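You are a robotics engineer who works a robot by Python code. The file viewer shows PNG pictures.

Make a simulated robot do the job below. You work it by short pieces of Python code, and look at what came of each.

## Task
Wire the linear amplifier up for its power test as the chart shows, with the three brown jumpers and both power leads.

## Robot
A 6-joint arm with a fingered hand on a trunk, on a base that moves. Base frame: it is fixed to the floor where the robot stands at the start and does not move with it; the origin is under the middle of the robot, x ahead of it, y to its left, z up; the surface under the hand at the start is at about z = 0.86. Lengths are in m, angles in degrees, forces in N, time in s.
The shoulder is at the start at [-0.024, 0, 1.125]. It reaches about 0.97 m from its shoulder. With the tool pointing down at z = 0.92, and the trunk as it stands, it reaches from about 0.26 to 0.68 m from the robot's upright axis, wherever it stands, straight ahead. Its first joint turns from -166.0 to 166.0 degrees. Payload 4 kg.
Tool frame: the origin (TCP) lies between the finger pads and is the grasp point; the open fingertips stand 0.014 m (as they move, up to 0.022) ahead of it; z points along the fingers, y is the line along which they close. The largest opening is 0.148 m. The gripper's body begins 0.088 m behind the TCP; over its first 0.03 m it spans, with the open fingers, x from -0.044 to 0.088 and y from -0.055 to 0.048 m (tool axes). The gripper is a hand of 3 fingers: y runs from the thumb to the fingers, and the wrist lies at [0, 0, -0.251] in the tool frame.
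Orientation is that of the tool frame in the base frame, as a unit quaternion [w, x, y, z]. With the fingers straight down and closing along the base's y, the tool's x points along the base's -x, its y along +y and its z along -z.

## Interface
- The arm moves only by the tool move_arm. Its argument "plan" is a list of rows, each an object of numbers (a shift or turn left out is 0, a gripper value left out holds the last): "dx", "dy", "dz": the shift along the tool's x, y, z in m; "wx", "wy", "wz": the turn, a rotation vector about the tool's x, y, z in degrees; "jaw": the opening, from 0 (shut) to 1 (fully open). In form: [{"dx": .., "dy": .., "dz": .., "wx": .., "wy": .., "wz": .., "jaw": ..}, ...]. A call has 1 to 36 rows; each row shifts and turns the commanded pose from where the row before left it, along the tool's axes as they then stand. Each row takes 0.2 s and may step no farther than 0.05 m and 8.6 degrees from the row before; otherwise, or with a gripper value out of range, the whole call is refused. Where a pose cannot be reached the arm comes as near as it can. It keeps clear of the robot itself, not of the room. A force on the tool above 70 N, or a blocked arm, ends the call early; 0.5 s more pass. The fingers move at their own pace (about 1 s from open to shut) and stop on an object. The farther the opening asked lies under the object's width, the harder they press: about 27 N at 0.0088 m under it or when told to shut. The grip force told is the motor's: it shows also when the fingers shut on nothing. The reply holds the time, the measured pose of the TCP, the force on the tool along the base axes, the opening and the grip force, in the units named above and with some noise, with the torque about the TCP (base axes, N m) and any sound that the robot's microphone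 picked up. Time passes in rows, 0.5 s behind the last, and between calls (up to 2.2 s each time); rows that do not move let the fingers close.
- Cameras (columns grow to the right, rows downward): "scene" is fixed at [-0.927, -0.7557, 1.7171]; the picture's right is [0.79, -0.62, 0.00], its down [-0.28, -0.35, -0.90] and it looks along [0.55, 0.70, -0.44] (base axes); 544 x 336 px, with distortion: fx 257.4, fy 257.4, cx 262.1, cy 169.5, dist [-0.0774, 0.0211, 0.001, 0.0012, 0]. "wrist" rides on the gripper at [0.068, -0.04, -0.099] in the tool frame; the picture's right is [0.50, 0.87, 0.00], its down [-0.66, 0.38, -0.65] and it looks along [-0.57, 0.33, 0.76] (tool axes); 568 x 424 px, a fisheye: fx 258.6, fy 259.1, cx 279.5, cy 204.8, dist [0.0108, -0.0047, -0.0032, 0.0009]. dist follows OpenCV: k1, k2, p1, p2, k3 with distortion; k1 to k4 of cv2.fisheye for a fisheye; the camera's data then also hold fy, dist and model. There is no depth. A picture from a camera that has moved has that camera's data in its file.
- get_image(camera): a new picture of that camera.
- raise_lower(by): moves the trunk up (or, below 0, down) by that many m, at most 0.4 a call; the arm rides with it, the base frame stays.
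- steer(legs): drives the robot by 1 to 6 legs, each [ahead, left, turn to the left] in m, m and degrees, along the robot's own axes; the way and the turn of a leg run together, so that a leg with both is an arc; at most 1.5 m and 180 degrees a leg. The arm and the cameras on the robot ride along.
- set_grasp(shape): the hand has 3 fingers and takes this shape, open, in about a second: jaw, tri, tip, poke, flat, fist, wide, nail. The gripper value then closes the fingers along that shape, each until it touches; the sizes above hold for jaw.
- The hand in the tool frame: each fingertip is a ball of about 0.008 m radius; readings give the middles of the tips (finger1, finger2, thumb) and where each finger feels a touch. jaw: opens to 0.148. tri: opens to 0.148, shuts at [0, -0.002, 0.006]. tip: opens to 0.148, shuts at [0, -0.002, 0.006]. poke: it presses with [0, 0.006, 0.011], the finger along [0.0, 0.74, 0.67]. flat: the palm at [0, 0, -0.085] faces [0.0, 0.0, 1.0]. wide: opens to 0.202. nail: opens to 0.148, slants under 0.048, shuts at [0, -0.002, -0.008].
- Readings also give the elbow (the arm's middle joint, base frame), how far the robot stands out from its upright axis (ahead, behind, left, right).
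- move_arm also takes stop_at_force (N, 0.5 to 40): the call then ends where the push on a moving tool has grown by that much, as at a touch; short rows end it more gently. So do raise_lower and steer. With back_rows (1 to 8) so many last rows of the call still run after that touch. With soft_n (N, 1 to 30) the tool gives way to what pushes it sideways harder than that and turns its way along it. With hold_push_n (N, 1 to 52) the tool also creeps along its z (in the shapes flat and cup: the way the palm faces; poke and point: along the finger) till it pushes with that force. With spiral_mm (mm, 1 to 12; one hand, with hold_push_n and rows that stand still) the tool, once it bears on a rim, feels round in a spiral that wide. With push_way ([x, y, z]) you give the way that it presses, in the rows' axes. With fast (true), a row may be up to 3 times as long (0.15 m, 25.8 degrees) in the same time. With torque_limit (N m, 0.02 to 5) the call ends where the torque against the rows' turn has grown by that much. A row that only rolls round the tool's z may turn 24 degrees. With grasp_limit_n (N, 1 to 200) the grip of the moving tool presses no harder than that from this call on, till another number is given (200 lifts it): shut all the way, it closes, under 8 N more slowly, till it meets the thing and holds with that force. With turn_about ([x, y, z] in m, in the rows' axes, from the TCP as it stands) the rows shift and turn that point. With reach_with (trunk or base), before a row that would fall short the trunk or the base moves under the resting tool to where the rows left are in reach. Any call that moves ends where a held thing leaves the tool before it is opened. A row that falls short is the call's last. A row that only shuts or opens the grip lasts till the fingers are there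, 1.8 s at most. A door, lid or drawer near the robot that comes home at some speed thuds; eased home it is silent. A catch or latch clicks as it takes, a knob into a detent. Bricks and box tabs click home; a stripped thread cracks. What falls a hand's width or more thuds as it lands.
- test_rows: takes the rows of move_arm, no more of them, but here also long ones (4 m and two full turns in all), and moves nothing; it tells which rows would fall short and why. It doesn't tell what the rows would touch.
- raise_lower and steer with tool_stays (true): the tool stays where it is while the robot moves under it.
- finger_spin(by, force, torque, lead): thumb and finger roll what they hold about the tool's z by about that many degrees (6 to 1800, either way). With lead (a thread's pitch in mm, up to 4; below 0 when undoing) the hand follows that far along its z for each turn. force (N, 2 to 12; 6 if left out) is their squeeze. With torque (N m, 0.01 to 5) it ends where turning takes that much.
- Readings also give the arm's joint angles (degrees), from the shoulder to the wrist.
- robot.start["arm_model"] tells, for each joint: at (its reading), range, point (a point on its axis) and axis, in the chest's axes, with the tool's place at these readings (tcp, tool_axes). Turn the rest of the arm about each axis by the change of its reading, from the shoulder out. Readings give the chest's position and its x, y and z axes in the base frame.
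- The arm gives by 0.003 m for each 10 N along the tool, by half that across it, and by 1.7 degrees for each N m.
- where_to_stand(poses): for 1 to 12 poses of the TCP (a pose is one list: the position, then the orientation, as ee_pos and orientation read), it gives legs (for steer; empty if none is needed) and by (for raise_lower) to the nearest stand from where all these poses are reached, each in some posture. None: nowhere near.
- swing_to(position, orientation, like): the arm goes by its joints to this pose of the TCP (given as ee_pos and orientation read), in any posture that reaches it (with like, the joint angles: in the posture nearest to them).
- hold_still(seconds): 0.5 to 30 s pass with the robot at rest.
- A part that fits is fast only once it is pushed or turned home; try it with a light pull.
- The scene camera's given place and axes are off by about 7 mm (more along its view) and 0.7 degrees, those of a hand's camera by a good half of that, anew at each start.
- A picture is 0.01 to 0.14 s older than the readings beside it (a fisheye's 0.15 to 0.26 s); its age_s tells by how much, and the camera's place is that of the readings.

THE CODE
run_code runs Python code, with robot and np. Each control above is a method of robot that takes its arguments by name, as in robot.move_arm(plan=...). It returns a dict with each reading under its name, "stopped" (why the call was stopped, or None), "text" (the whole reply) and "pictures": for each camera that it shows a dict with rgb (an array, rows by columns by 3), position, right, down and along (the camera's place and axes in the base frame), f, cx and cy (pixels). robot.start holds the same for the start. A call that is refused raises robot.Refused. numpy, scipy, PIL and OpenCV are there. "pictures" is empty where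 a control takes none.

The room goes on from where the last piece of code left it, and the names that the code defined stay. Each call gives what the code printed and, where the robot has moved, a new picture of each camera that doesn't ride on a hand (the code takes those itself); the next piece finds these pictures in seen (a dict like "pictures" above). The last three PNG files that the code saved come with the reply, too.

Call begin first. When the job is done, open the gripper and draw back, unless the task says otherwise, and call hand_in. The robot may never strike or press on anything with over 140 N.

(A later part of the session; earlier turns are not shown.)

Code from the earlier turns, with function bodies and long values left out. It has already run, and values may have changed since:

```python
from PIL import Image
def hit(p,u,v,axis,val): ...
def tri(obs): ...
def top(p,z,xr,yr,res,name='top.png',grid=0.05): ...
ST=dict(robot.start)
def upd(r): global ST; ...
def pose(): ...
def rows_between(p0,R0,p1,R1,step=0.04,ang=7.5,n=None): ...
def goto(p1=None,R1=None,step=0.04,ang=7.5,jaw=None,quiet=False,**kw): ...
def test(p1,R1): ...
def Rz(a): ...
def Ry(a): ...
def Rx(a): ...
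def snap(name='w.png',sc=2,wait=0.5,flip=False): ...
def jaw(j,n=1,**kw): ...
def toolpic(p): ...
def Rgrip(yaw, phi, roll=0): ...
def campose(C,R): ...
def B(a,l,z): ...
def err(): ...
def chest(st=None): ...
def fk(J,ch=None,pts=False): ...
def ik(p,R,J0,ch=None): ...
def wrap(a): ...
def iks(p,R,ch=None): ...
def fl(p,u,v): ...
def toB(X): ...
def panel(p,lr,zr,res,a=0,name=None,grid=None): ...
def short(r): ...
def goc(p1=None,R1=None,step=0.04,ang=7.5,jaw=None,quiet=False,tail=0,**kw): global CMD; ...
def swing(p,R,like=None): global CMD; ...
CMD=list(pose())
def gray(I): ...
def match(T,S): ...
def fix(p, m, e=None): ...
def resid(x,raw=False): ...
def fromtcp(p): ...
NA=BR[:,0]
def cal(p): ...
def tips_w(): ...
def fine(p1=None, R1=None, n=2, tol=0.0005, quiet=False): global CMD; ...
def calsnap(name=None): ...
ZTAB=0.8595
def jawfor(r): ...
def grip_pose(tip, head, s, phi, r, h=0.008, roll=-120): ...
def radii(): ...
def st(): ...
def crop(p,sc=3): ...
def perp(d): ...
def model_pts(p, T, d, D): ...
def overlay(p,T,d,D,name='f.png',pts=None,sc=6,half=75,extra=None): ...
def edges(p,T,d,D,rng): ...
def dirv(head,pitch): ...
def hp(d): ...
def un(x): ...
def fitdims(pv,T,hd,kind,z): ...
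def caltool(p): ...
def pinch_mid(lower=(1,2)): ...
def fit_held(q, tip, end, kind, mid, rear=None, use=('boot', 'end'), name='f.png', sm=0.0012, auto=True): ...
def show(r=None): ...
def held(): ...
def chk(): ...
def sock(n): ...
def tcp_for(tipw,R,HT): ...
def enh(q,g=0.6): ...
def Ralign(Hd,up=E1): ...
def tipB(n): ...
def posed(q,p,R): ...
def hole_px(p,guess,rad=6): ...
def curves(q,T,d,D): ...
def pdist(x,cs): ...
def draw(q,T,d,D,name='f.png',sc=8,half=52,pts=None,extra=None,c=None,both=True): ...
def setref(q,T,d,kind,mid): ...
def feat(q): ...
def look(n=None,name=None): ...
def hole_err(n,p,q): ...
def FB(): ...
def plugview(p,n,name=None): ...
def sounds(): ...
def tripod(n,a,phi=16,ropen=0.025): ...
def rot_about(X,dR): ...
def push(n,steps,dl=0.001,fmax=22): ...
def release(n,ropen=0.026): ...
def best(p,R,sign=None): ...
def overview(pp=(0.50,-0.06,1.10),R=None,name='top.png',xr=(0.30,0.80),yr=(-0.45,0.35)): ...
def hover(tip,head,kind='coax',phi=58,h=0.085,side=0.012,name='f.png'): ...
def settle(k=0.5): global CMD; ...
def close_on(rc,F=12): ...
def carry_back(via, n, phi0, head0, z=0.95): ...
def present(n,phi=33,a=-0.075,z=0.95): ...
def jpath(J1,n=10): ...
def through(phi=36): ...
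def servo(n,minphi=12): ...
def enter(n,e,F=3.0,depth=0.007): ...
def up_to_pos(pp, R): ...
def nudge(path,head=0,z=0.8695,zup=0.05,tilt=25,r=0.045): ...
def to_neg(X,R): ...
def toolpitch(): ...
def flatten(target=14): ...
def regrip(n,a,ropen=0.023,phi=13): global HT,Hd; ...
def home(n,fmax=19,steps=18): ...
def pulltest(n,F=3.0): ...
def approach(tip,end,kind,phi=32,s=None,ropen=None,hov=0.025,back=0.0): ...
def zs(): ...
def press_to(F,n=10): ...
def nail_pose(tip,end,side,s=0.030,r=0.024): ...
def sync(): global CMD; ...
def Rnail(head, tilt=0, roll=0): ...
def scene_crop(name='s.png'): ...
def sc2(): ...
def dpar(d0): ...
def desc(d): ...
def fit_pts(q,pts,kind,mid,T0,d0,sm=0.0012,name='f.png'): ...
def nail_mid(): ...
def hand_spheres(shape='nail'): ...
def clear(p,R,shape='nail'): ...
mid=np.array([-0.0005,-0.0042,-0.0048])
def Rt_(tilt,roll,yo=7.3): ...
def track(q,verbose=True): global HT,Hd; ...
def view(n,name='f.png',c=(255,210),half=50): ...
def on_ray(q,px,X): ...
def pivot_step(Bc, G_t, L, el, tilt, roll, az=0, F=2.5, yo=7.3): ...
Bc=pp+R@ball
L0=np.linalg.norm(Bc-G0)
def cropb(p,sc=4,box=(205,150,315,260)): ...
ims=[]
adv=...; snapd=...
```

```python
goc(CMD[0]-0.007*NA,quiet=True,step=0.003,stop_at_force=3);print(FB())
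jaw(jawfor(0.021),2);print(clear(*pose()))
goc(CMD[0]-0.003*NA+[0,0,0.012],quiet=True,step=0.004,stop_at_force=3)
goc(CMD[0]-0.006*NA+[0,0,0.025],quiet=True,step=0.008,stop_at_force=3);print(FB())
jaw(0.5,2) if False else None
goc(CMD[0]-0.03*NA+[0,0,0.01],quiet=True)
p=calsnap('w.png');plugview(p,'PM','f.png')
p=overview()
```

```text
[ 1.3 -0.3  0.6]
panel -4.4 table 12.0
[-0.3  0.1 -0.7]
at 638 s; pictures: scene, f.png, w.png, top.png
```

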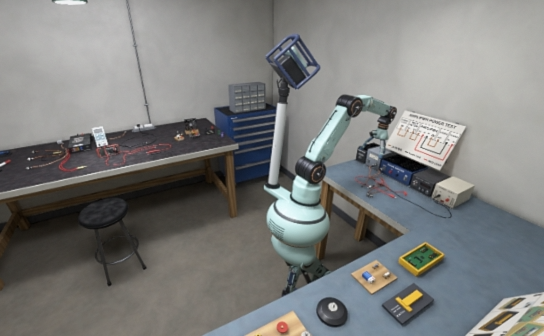

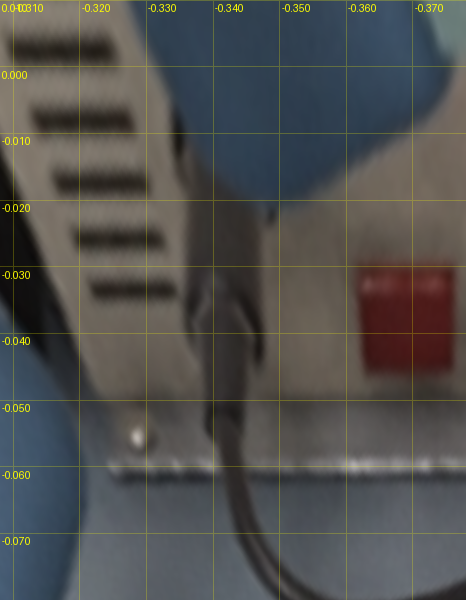

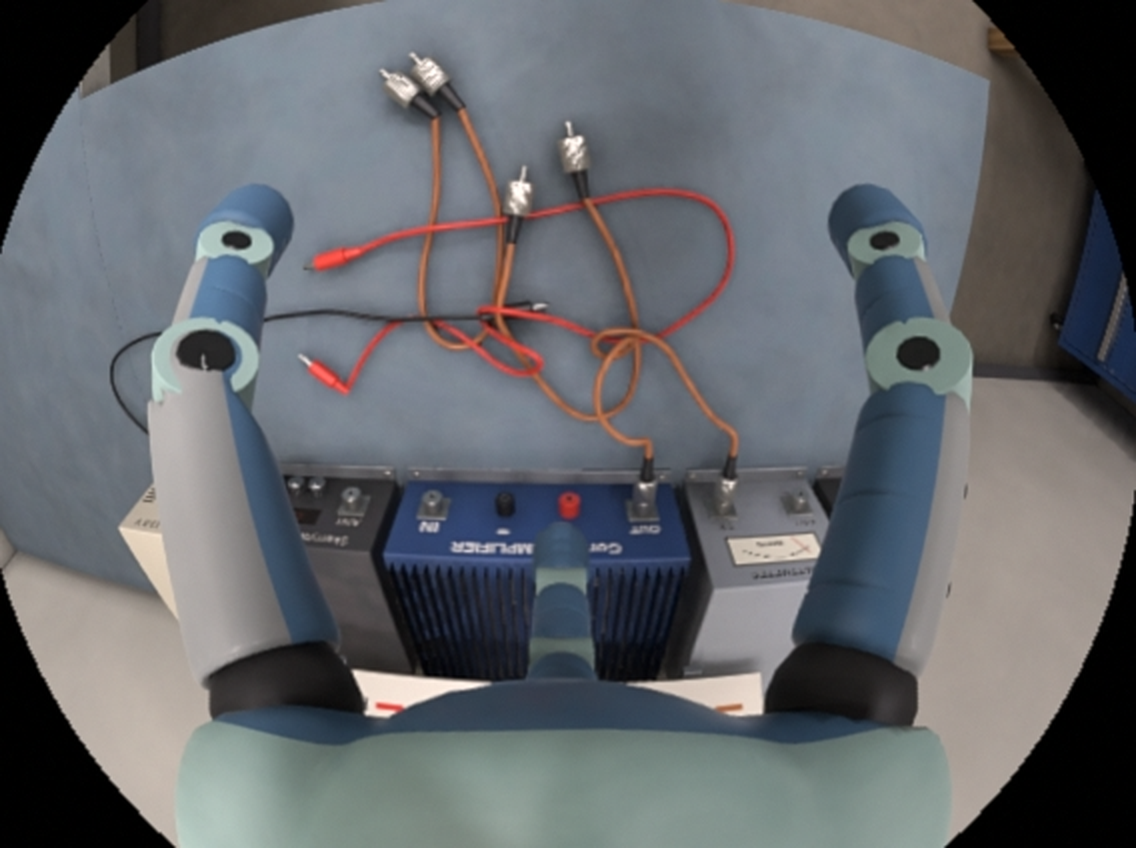

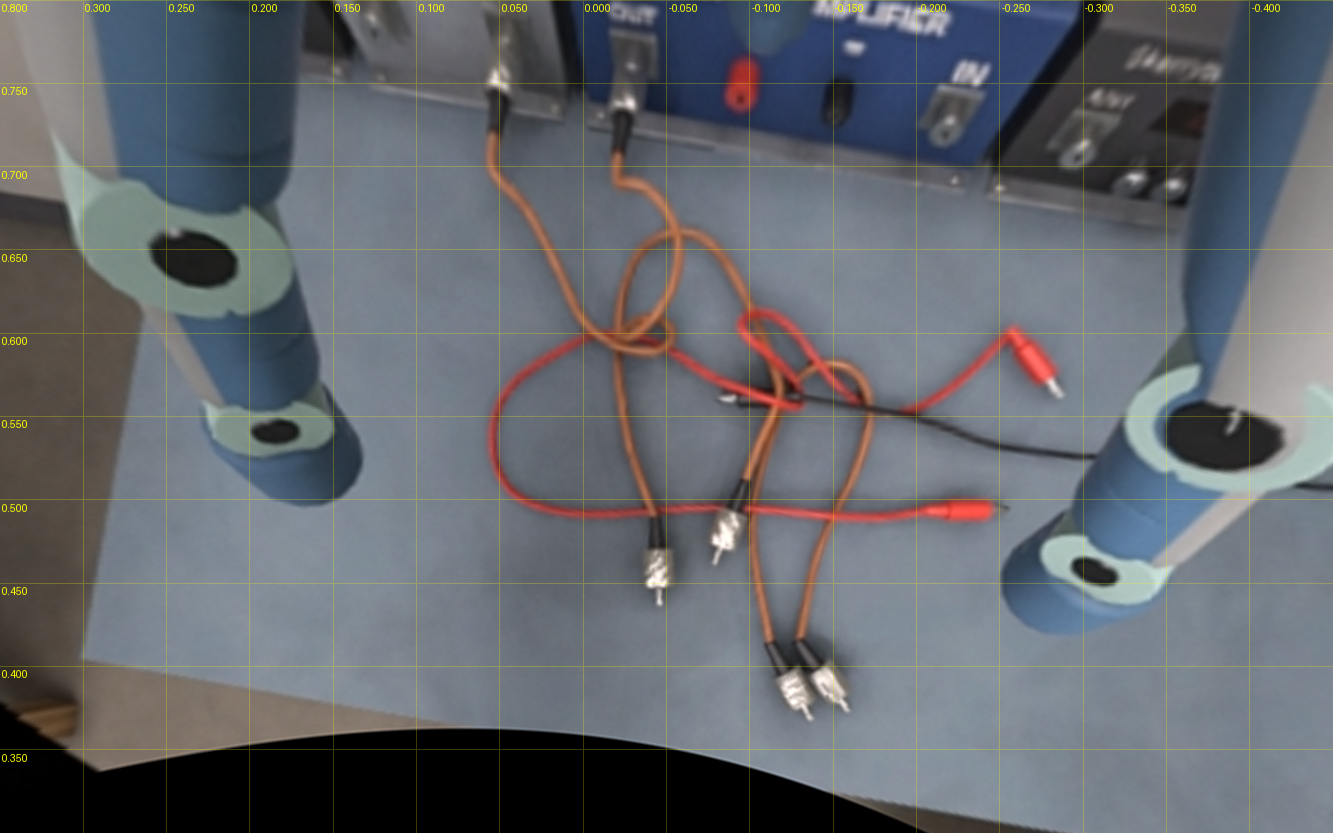

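```python
R=Rgrip(-10,95,120)
goc([0.585,-0.11,0.97],R,quiet=True)
p1=calsnap('w.png');top(p1,0.868,(0.47,0.66),(-0.22,0.04),0.0002,'top.png',0.05)
goc([0.60,-0.04,0.97],R,quiet=True)
p2=calsnap(None);top(p2,0.868,(0.47,0.66),(-0.22,0.04),0.0002,'f.png',0.05)
```

```text
at 641 s; pictures: scene, w.png, top.png, f.png
```

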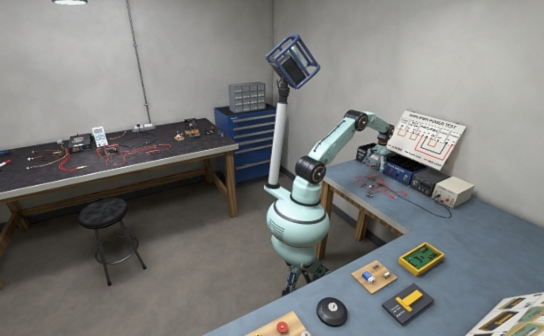

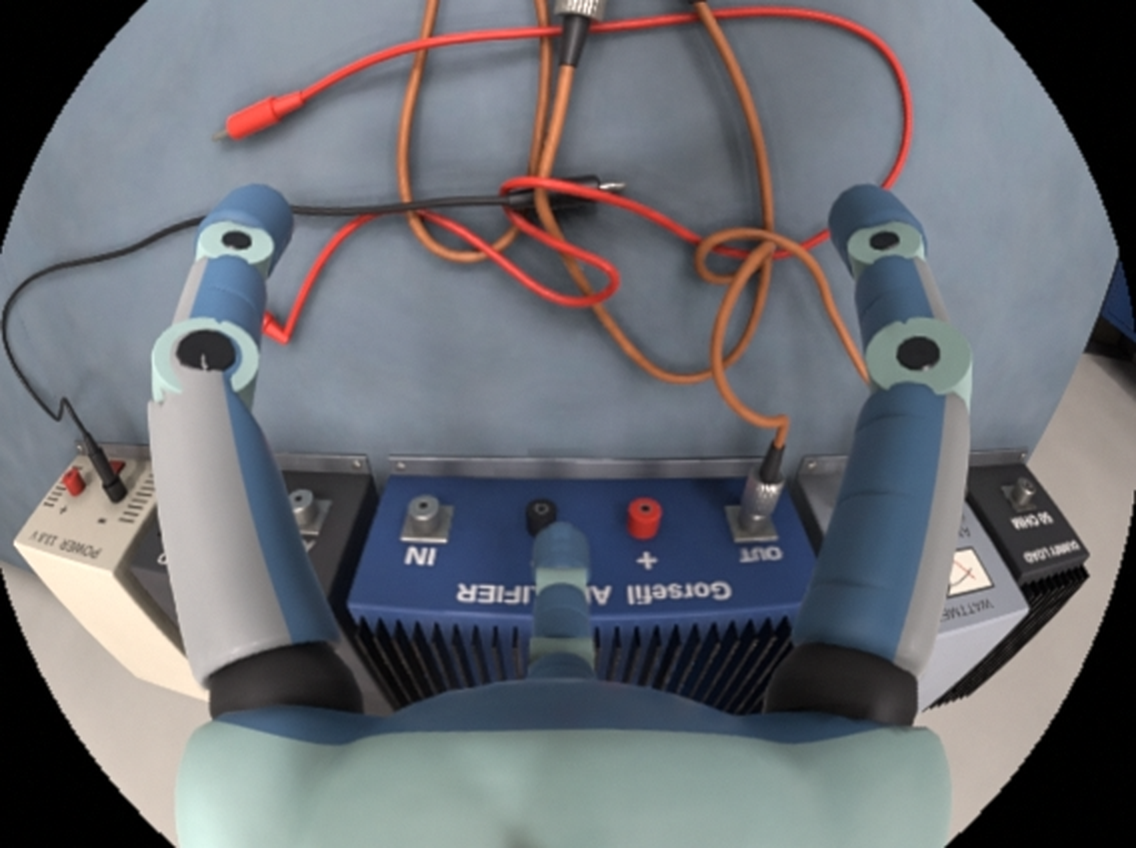

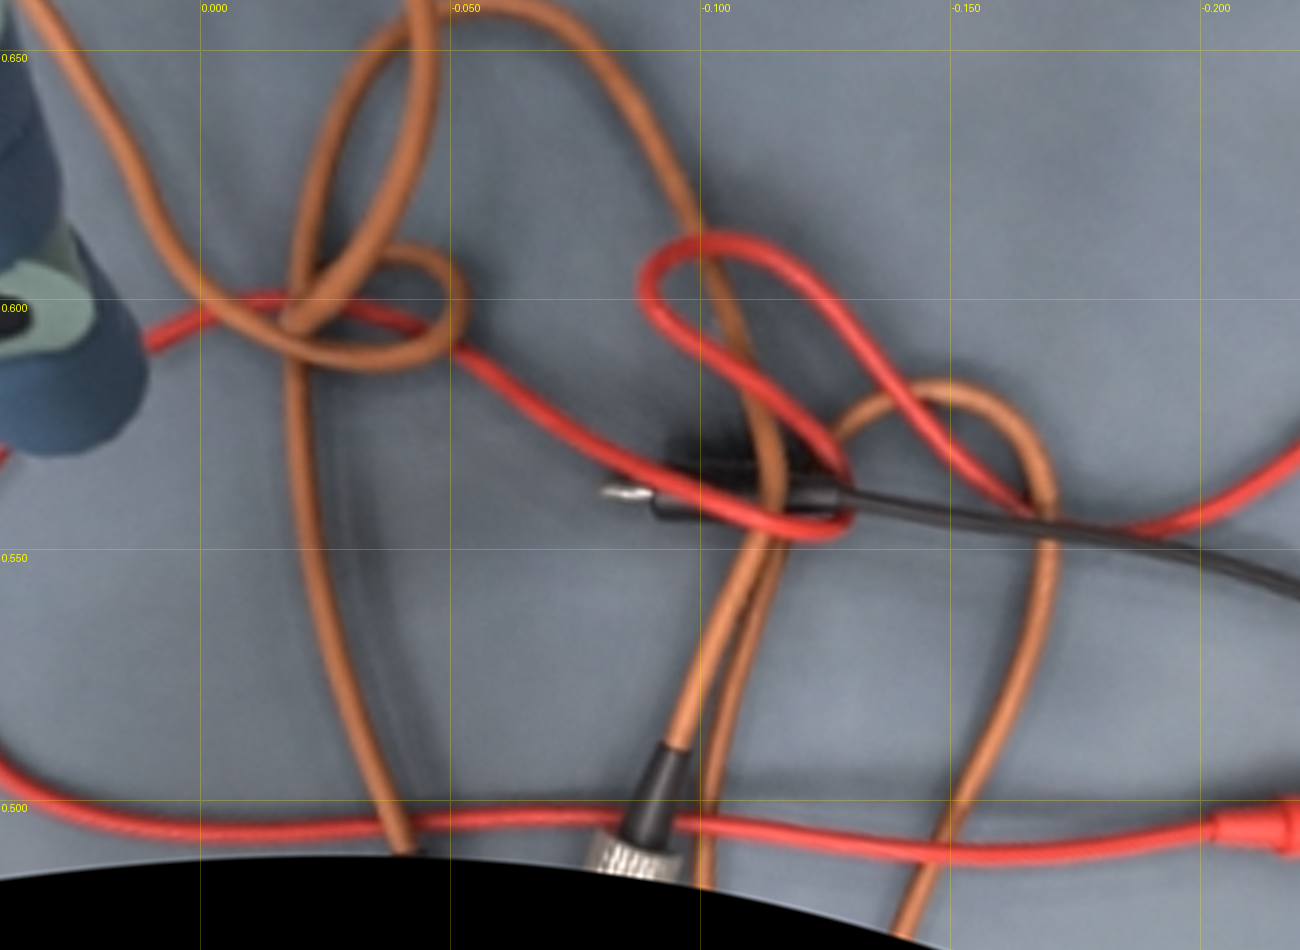

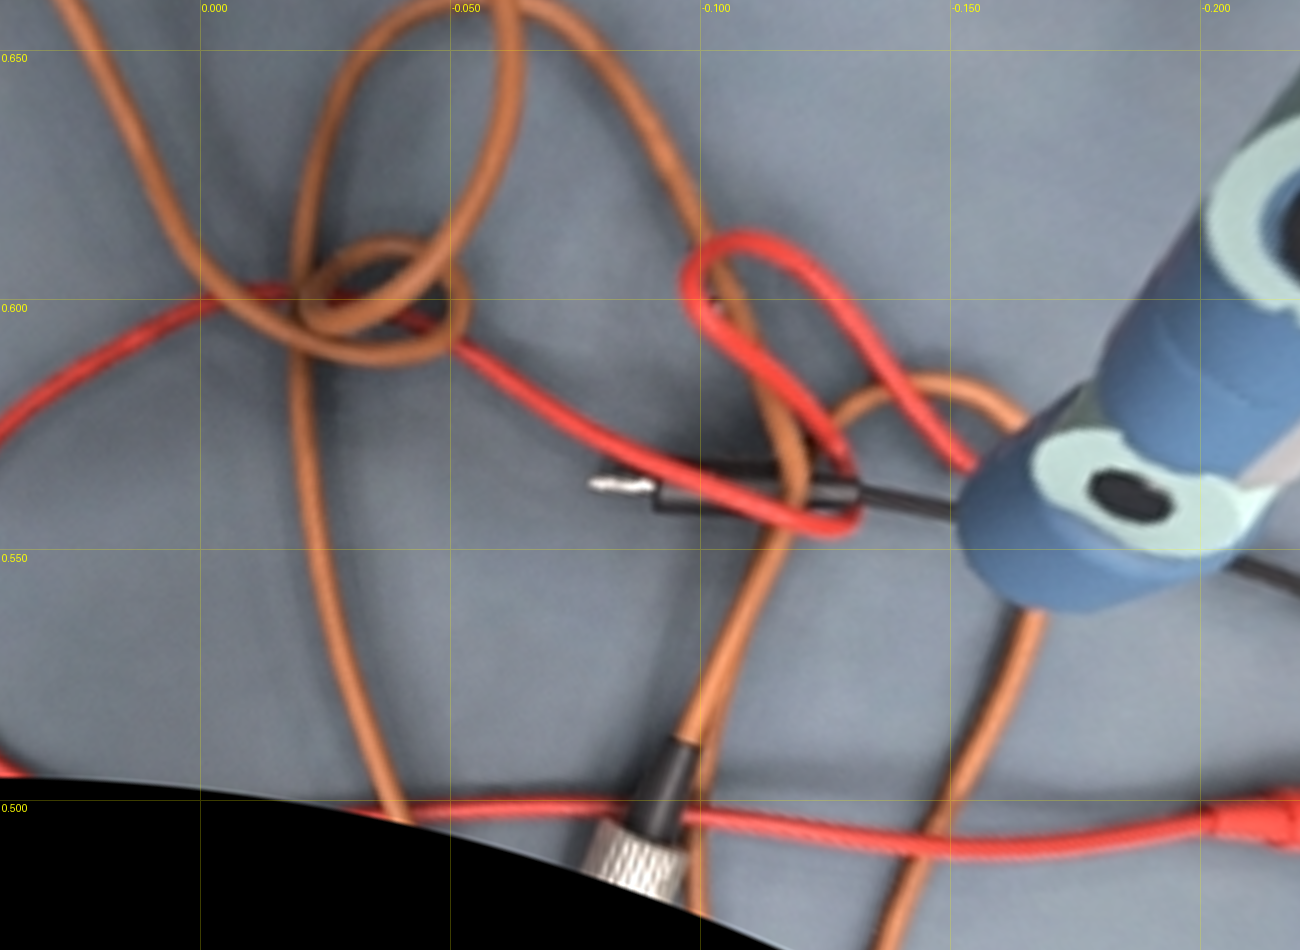

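```python
upd(robot.set_grasp(shape='jaw'));print(ST['trunk travel left (down, up)'],ST['chest position'],ST['joint angles'])
R=Rgrip(-10,95,120)
goc([0.47,-0.06,0.96],R,quiet=True)
p3=calsnap('w.png');top(p3,ZTAB+0.0086,(0.36,0.56),(-0.17,0.05),0.0002,'top.png',0.01)
for head in (180,135,90,45,0):
  for side in (1,-1):
    print(head,side,iks([0.46,-0.04,0.875],Rgrip(head+90*side,90,0)))
for z in (1.2,1.25,1.3,1.35,1.4):
  print(z,iks([0.55,-0.08,z],Rgrip(0,90,0)),iks([0.55,-0.08,z],Rgrip(0,50,90)))
```

```text
[-0.275, 0.042] [-0.0545, -0.0004, 1.1309] [3.9, 43.7, 0.0, 63.5, 1.2, 70.3, -54.6]
180 1 [(array([  5.,  31.,   0., 108.,   1.,  33., -96.]), 39.0), (array([   5.,   31.,    0.,  108., -179.,  -33.,   84.]), -15.0)]
180 -1 [(array([  5.,  31.,   0., 108.,   1.,  33.,  84.]), 39.0), (array([   5.,   31.,    0.,  108., -179.,  -33.,  -96.]), -15.0)]
135 1 [(array([  5.,  31.,   0., 108.,   1.,  33., -51.]), 39.0), (array([   5.,   31.,    0.,  108., -179.,  -33.,  129.]), -15.0)]
135 -1 [(array([  5.,  31.,   0., 108.,   1.,  33., 129.]), 39.0), (array([   5.,   31.,    0.,  108., -179.,  -33.,  -51.]), -15.0)]
90 1 [(array([  5.,  31.,   0., 108.,   1.,  33.,  -6.]), 39.0), (array([   5.,   31.,    0.,  108., -179.,  -33.,  174.]), -15.0)]
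90 -1 [(array([  5.,  31.,   0., 108.,   1.,  33., 174.]), -2.0), (array([   5.,   31.,    0.,  108., -179.,  -33.,   -6.]), -15.0)]
45 1 [(array([  5.,  31.,   0., 108.,   1.,  33.,  39.]), 39.0), (array([   5.,   31.,    0.,  108., -179.,  -33., -141.]), -15.0)]
45 -1 [(array([   5.,   31.,    0.,  108.,    1.,   33., -141.]), 31.0), (array([   5.,   31.,    0.,  108., -179.,  -33.,   39.]), -15.0)]
0 1 [(array([  5.,  31.,   0., 108.,   1.,  33.,  84.]), 39.0), (array([   5.,   31.,    0.,  108., -179.,  -33.,  -96.]), -15.0)]
0 -1 [(array([  5.,  31.,   0., 108.,   1.,  33., -96.]), 39.0), (array([   5.,   31.,    0.,  108., -179.,  -33.,   84.]), -15.0)]
1.2 [(array([  9.,  25.,   0.,  59.,   1.,  88., 171.]), 1.0), (array([   9.,   25.,    0.,   59., -179.,  -88.,   -9.]), -15.0)] [(array([  12.,    0.,    0.,  105.,   19.,   29., -115.]), 42.0), (array([  12.,    0.,    0.,  105., -161.,  -29.,   65.]), 3.0)]
1.25 [(array([  9.,  27.,   0.,  47.,   1.,  98., 172.]), 0.0), (array([   9.,   27.,    0.,   47., -179.,  -98.,   -8.]), -15.0)] [(array([  12.,   -1.,    0.,   99.,   15.,   36., -111.]), 48.0), (array([  12.,   -1.,    0.,   99., -165.,  -36.,   69.]), -1.0)]
1.3 [(array([  9.,  34.,   0.,  26.,   1., 112., 172.]), 0.0), (array([   9.,   34.,    0.,   26., -179., -112.,   -8.]), -15.0)] [(array([  12.,   -2.,    0.,   91.,   13.,   44., -108.]), 56.0), (array([  12.,   -2.,    0.,   91., -167.,  -44.,   72.]), -3.0)]
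1.35 [] [(array([  13.,   -1.,    0.,   83.,   12.,   53., -106.]), 62.0), (array([  13.,   -1.,    0.,   83., -168.,  -53.,   74.]), -4.0)]
1.4 [] [(array([  13.,    0.,    0.,   72.,   11.,   61., -104.]), 54.0), (array([  13.,    0.,    0.,   72., -169.,  -61.,   76.]), -5.0)]
at 644 s; pictures: scene, w.png, top.png
```

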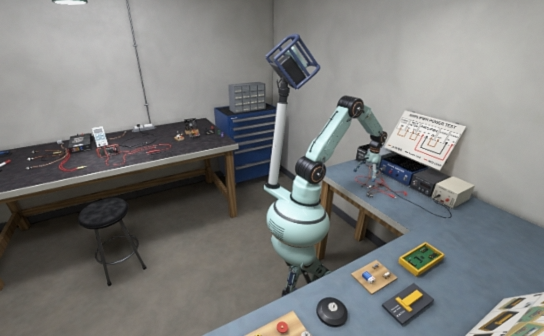

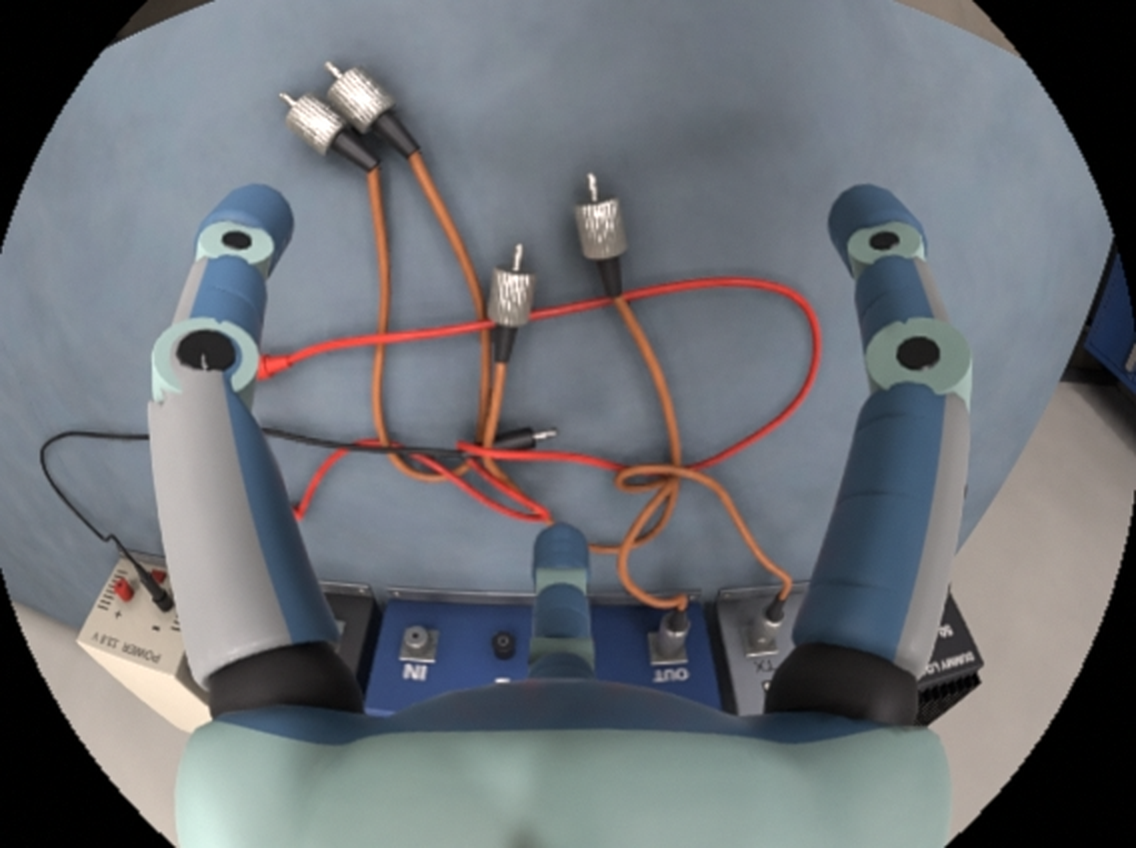

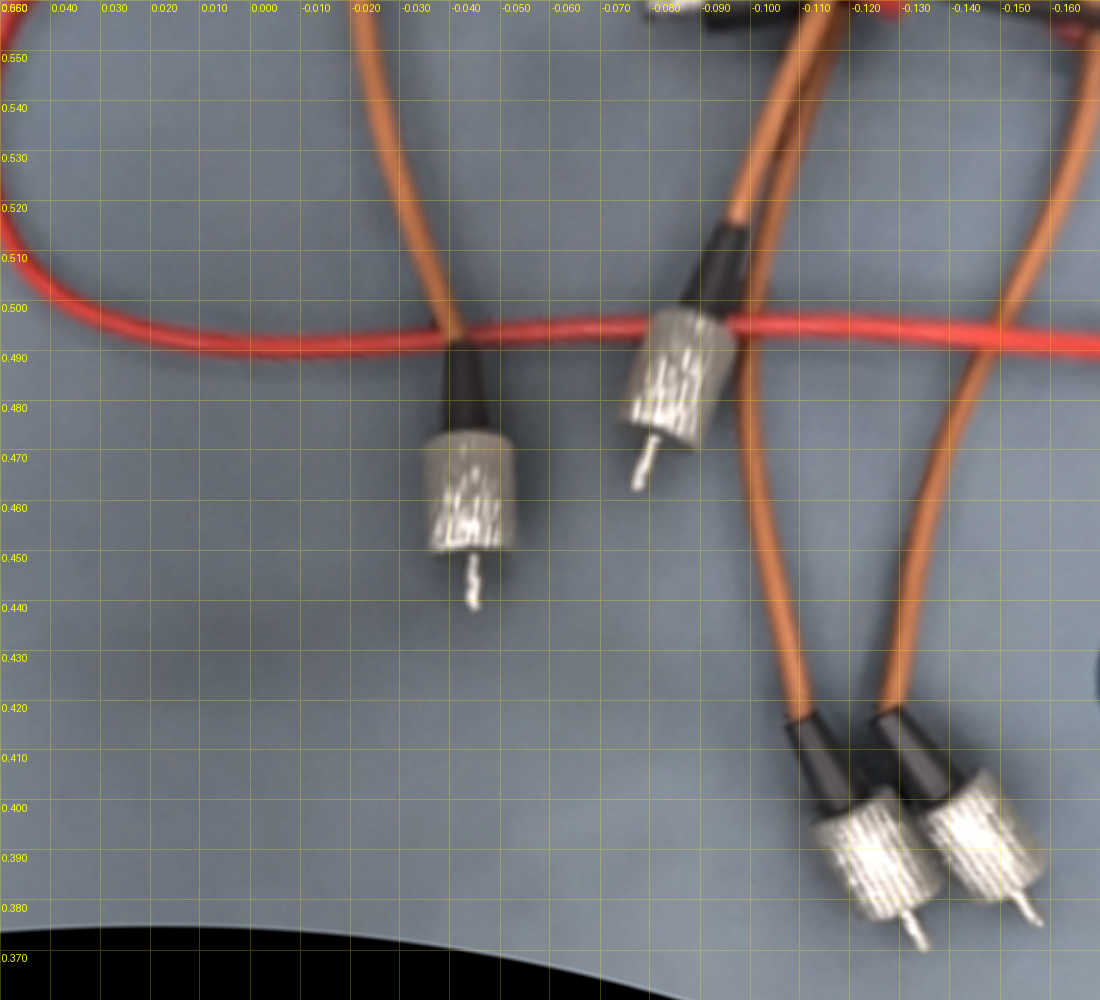

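```python
def vgrip(tip,end,side,s=0.0222,o=0.005,ropen=0.026,F=20,close=True):
    head=np.degrees(np.arctan2(tip[1]-end[1],tip[0]-end[0]));d=Rz(head)[:,0]
    R=Rgrip(head+90*side,90,0);X=np.array([tip[0],tip[1],ZTAB+0.014])-s*d+R@np.array([0,o,0])
    print(head,iks(X,R)[0])
    goc(X+[0,0,0.06],R,jaw=jawfor(ropen),quiet=True,tail=2);settle(0.7)
    goc(X+[0,0,0.022],R,quiet=True,step=0.01);settle(0.5)
    p=snap('f.png')
    goc(X+[0,0,-0.003],step=0.001,stop_at_force=2.5,quiet=True)
    print('off mm',((pose()[0]-X)*1000).round(1),'tips z',tips_w()[:,2]);st()
    return X,R,head
X,R,head=vgrip((0.4385,-0.0448),(0.492,-0.042),1)
p=snap('w.png')
```

```text
-177.00407576802075 (array([  5.,  32.,   0., 108.,   1.,  33., -98.]), 39.0)
t 654.0 pos [0.4598, -0.0378, 0.8746] F [0.7, 0.0, 0.0] w 0.036 gf 0.1 J [4.5, 31.2, 0.0, 107.8, 0.8, 33.5, -98.3] stopped in row 24: the force on the tool changed by as much as was ask
   err mm [0. 0. 0.] deg [0. 0. 0.]
off mm [-0.6  0.8  1.1] tips z [0.8689 0.8682 0.8686]
w 0.036 gf 0.1 r,z [25.9 25.9 26. ] [5.8 6.3 6. ] F [0.7, 0.0, 0.0] touch [None, [-0.0211, 0.0131, 0.0148], None] pos [0.4598, -0.0378, 0.8746] stopped in row 24: the force on the tool changed by as much as was asked; the commanded pose now lies on the row's line, as far along as the tool got
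at 655 s; pictures: scene, f.png, w.png
```

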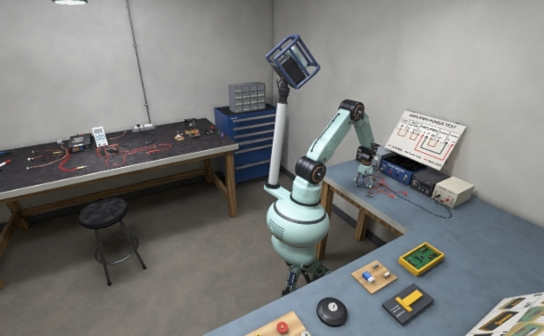

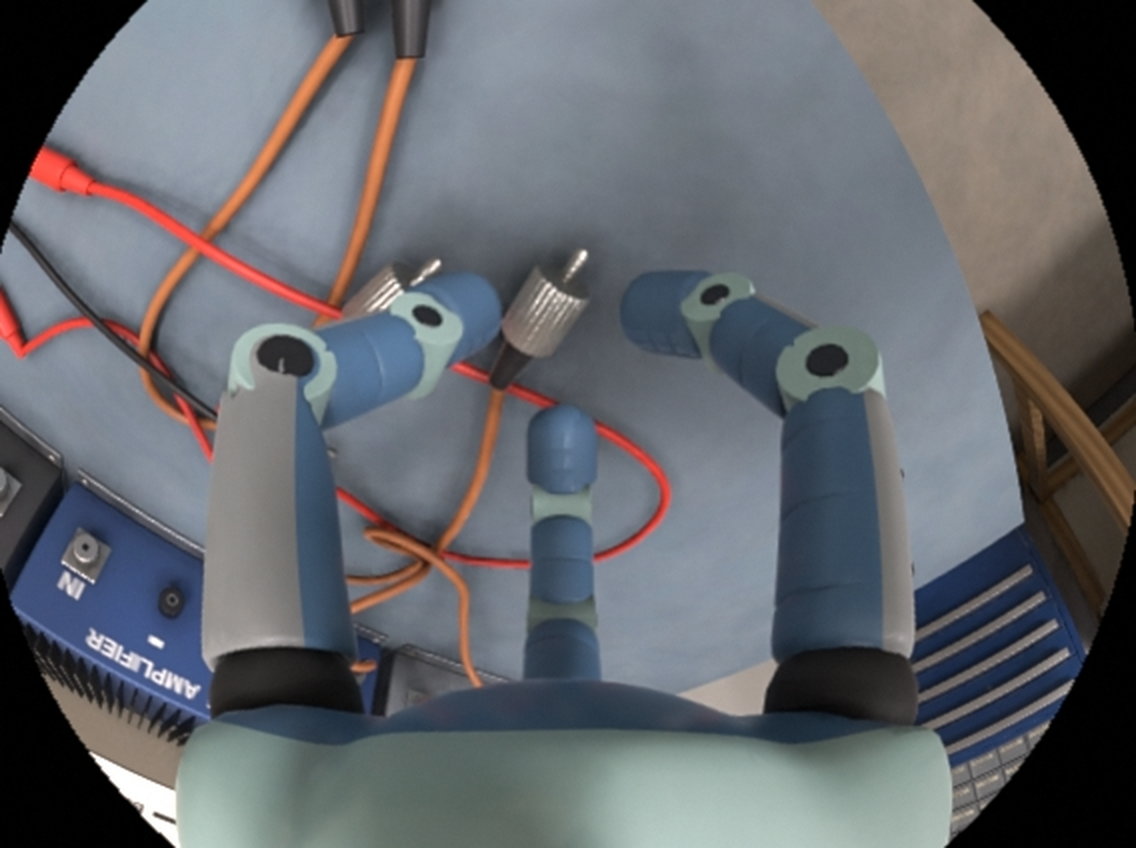

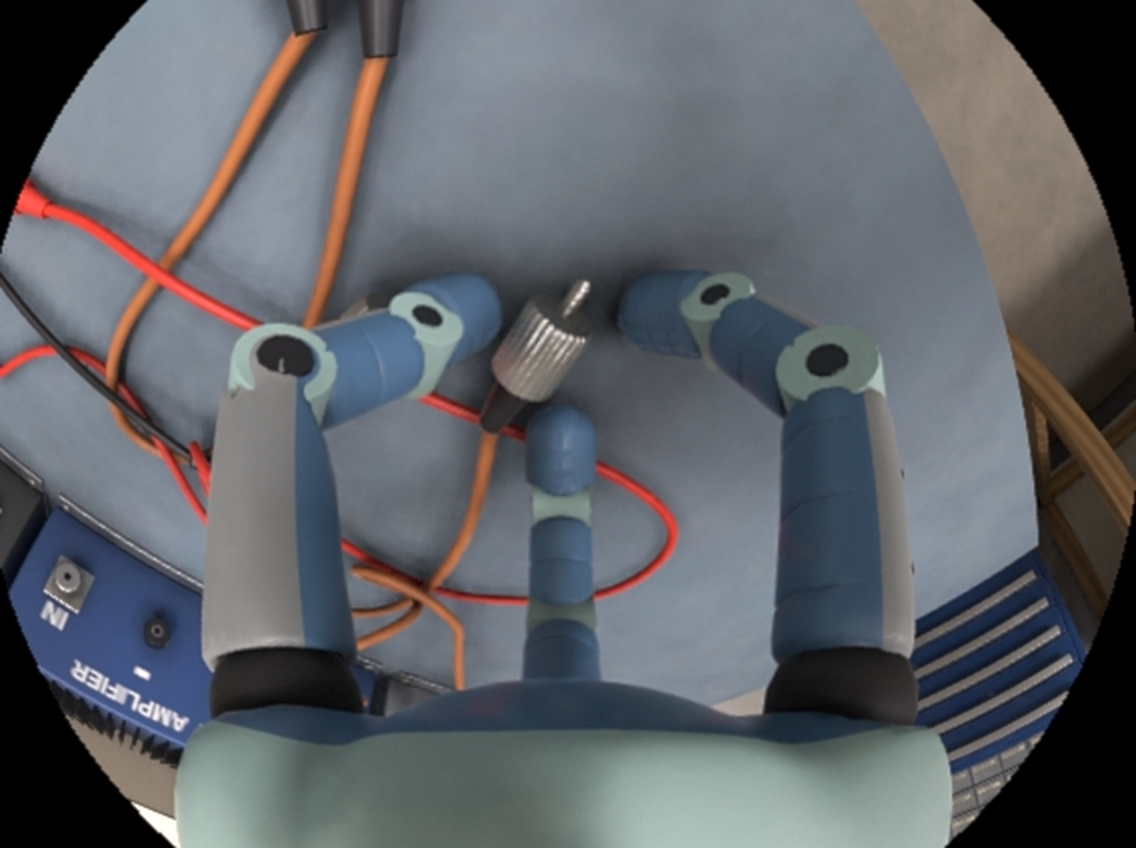

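```python
goc(CMD[0]+[0,0,-0.0007],quiet=True)
jaw(0.0,4,grasp_limit_n=14);st();print(tips_w())
goc(CMD[0]+[0,0,0.025],quiet=True,step=0.006,tail=1);st()
p=snap('w.png')
```

```text
w 0.0212 gf 14.2 r,z [17.1 16.3 16.2] [5.  4.5 5.2] F [0.15, 0.24, 0.62] touch [[0.011, 0.0056, 0.0047], [-0.0111, 0.0045, 0.0054], [-0.0004, -0.0123, 0.0043]] pos [0.4593, -0.0374, 0.8755]  
[[ 0.4443 -0.0292  0.8706]
 [ 0.4722 -0.0274  0.8709]
 [ 0.46   -0.0536  0.8703]]
w 0.0212 gf 13.8 r,z [17.1 16.3 16.2] [5.  4.5 5.2] F [0.9, -0.6, -0.3] touch [[0.0109, 0.0051, 0.0048], [-0.0108, 0.0057, 0.0053], [0.0006, -0.0115, 0.0049]] pos [0.4592, -0.0386, 0.8987]
at 659 s; pictures: scene, w.png
```

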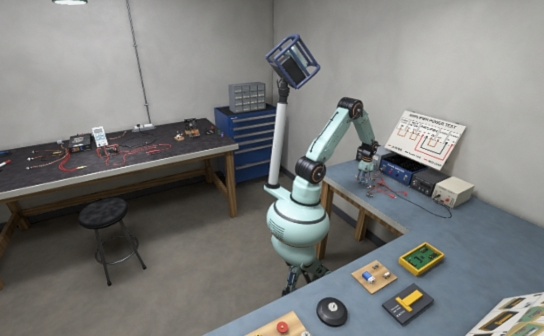

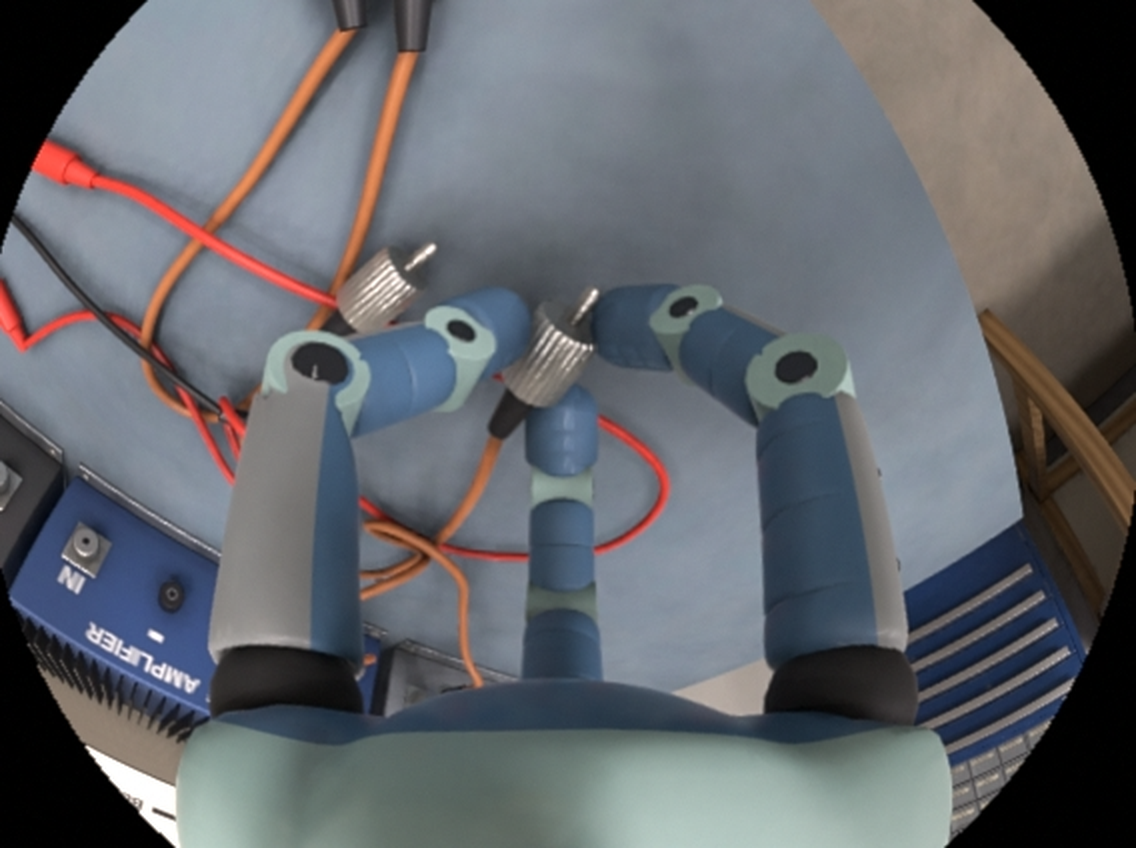

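```python
def Rv(head,side=1,tilt=0): return Rz(head)@Ry(-tilt)@Rgrip(90*side,90,0)
goc([0.41,0.0,0.895],Rv(165),quiet=True,step=0.008,ang=4);chk();print(FB())
goc([0.40,0.06,0.90],Rv(145),quiet=True,step=0.008,ang=4);chk();print(FB())
p=calsnap('w.png');top(p,0.865,(0.35,0.75),(-0.30,0.20),0.0005,'top.png',0.05)
```

```text
[-0.7 -0.4 -0.8]
[-0.4 -0.5 -0.6]
at 664 s; pictures: scene, w.png, top.png
```

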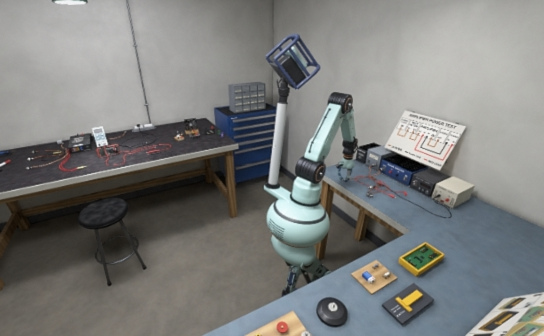

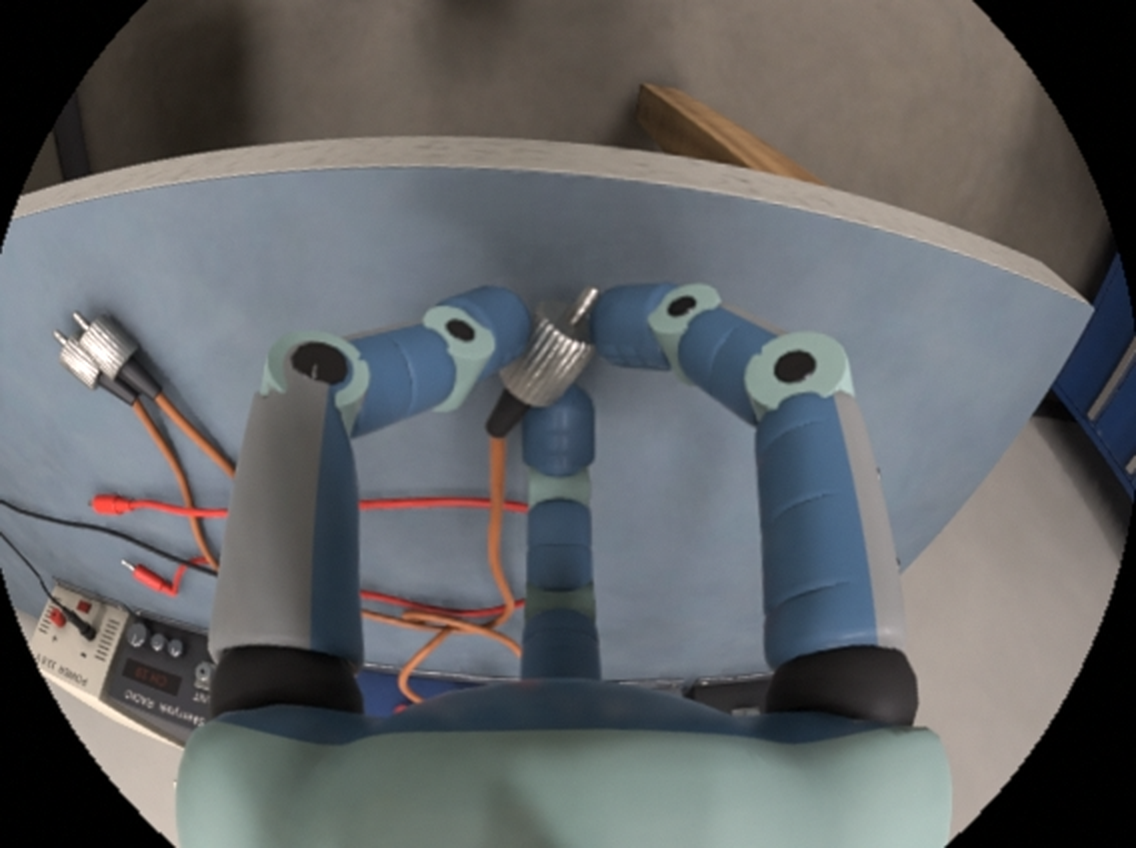

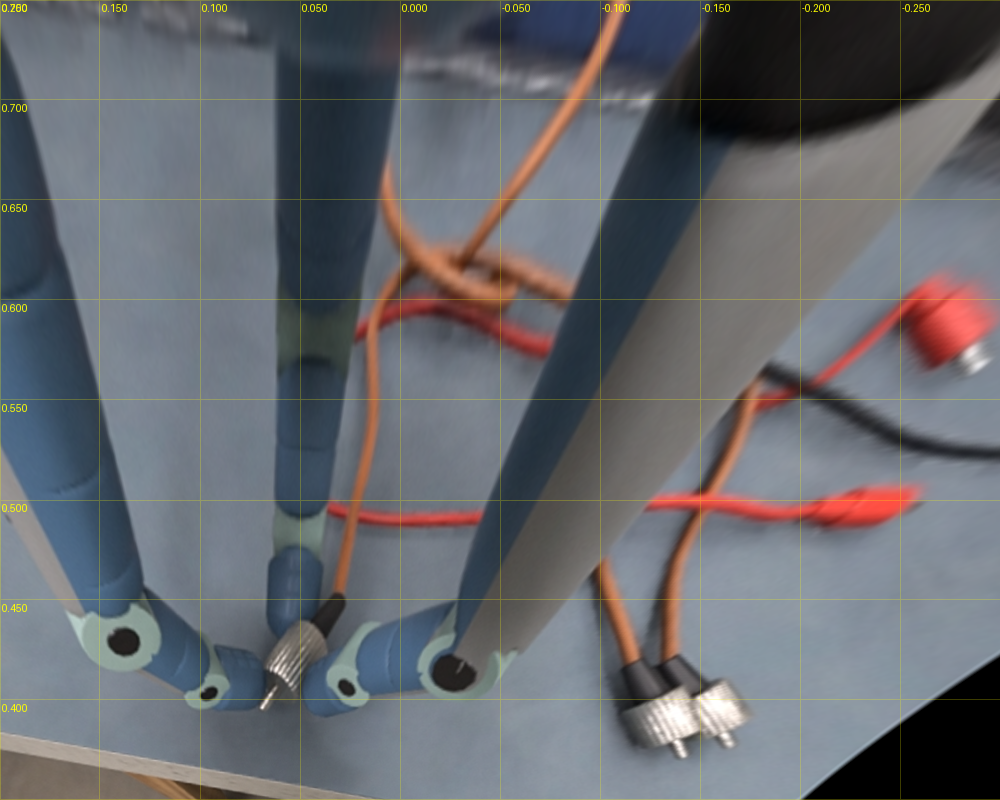

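```python
goc([0.44,0.05,0.99],Rv(125),quiet=True,step=0.008,ang=4);chk();print(FB())
p=calsnap('w.png');top(p,0.865,(0.35,0.75),(-0.30,0.20),0.0005,'top.png',0.05)
```

```text
[ 0.  -0.2 -0.3]
at 667 s; pictures: scene, w.png, top.png
```

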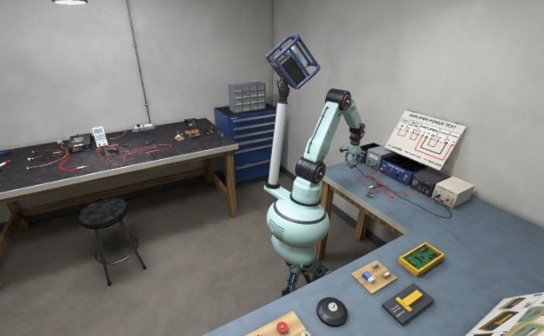

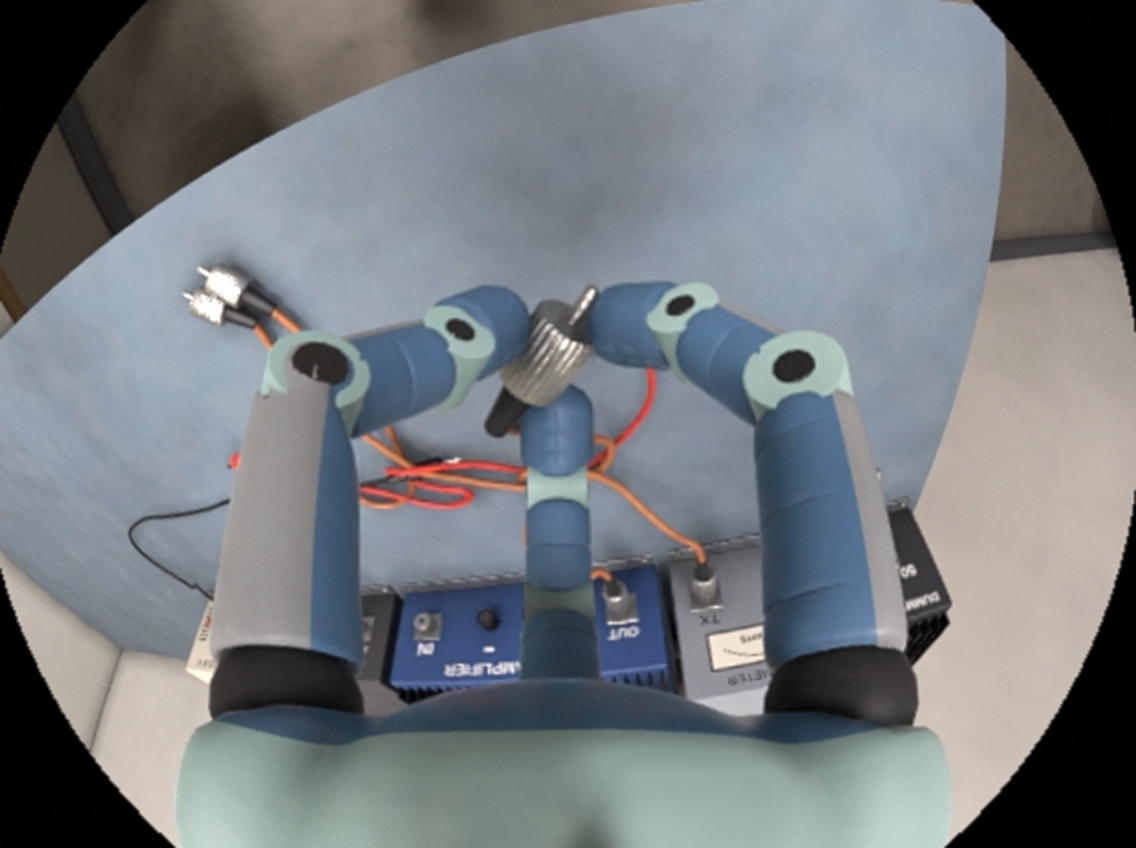

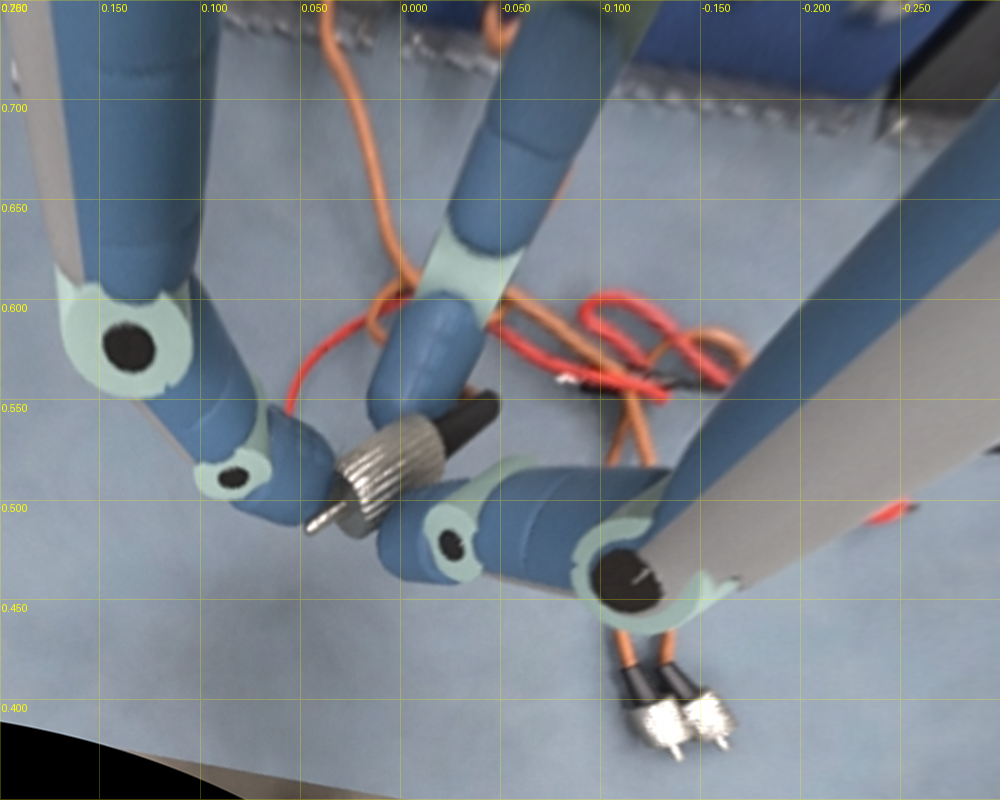

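```python
goc([0.43,0.04,1.06],Rv(140),quiet=True,step=0.008,ang=4);chk();print(FB())
p=calsnap(None);Image.fromarray(p['rgb'][150:330,150:390]).resize((1200,900),Image.LANCZOS).save('w.png');scene_crop()
```

```text
[ 0.4 -1.  -1. ]
at 670 s; pictures: scene, w.png, s.png
```

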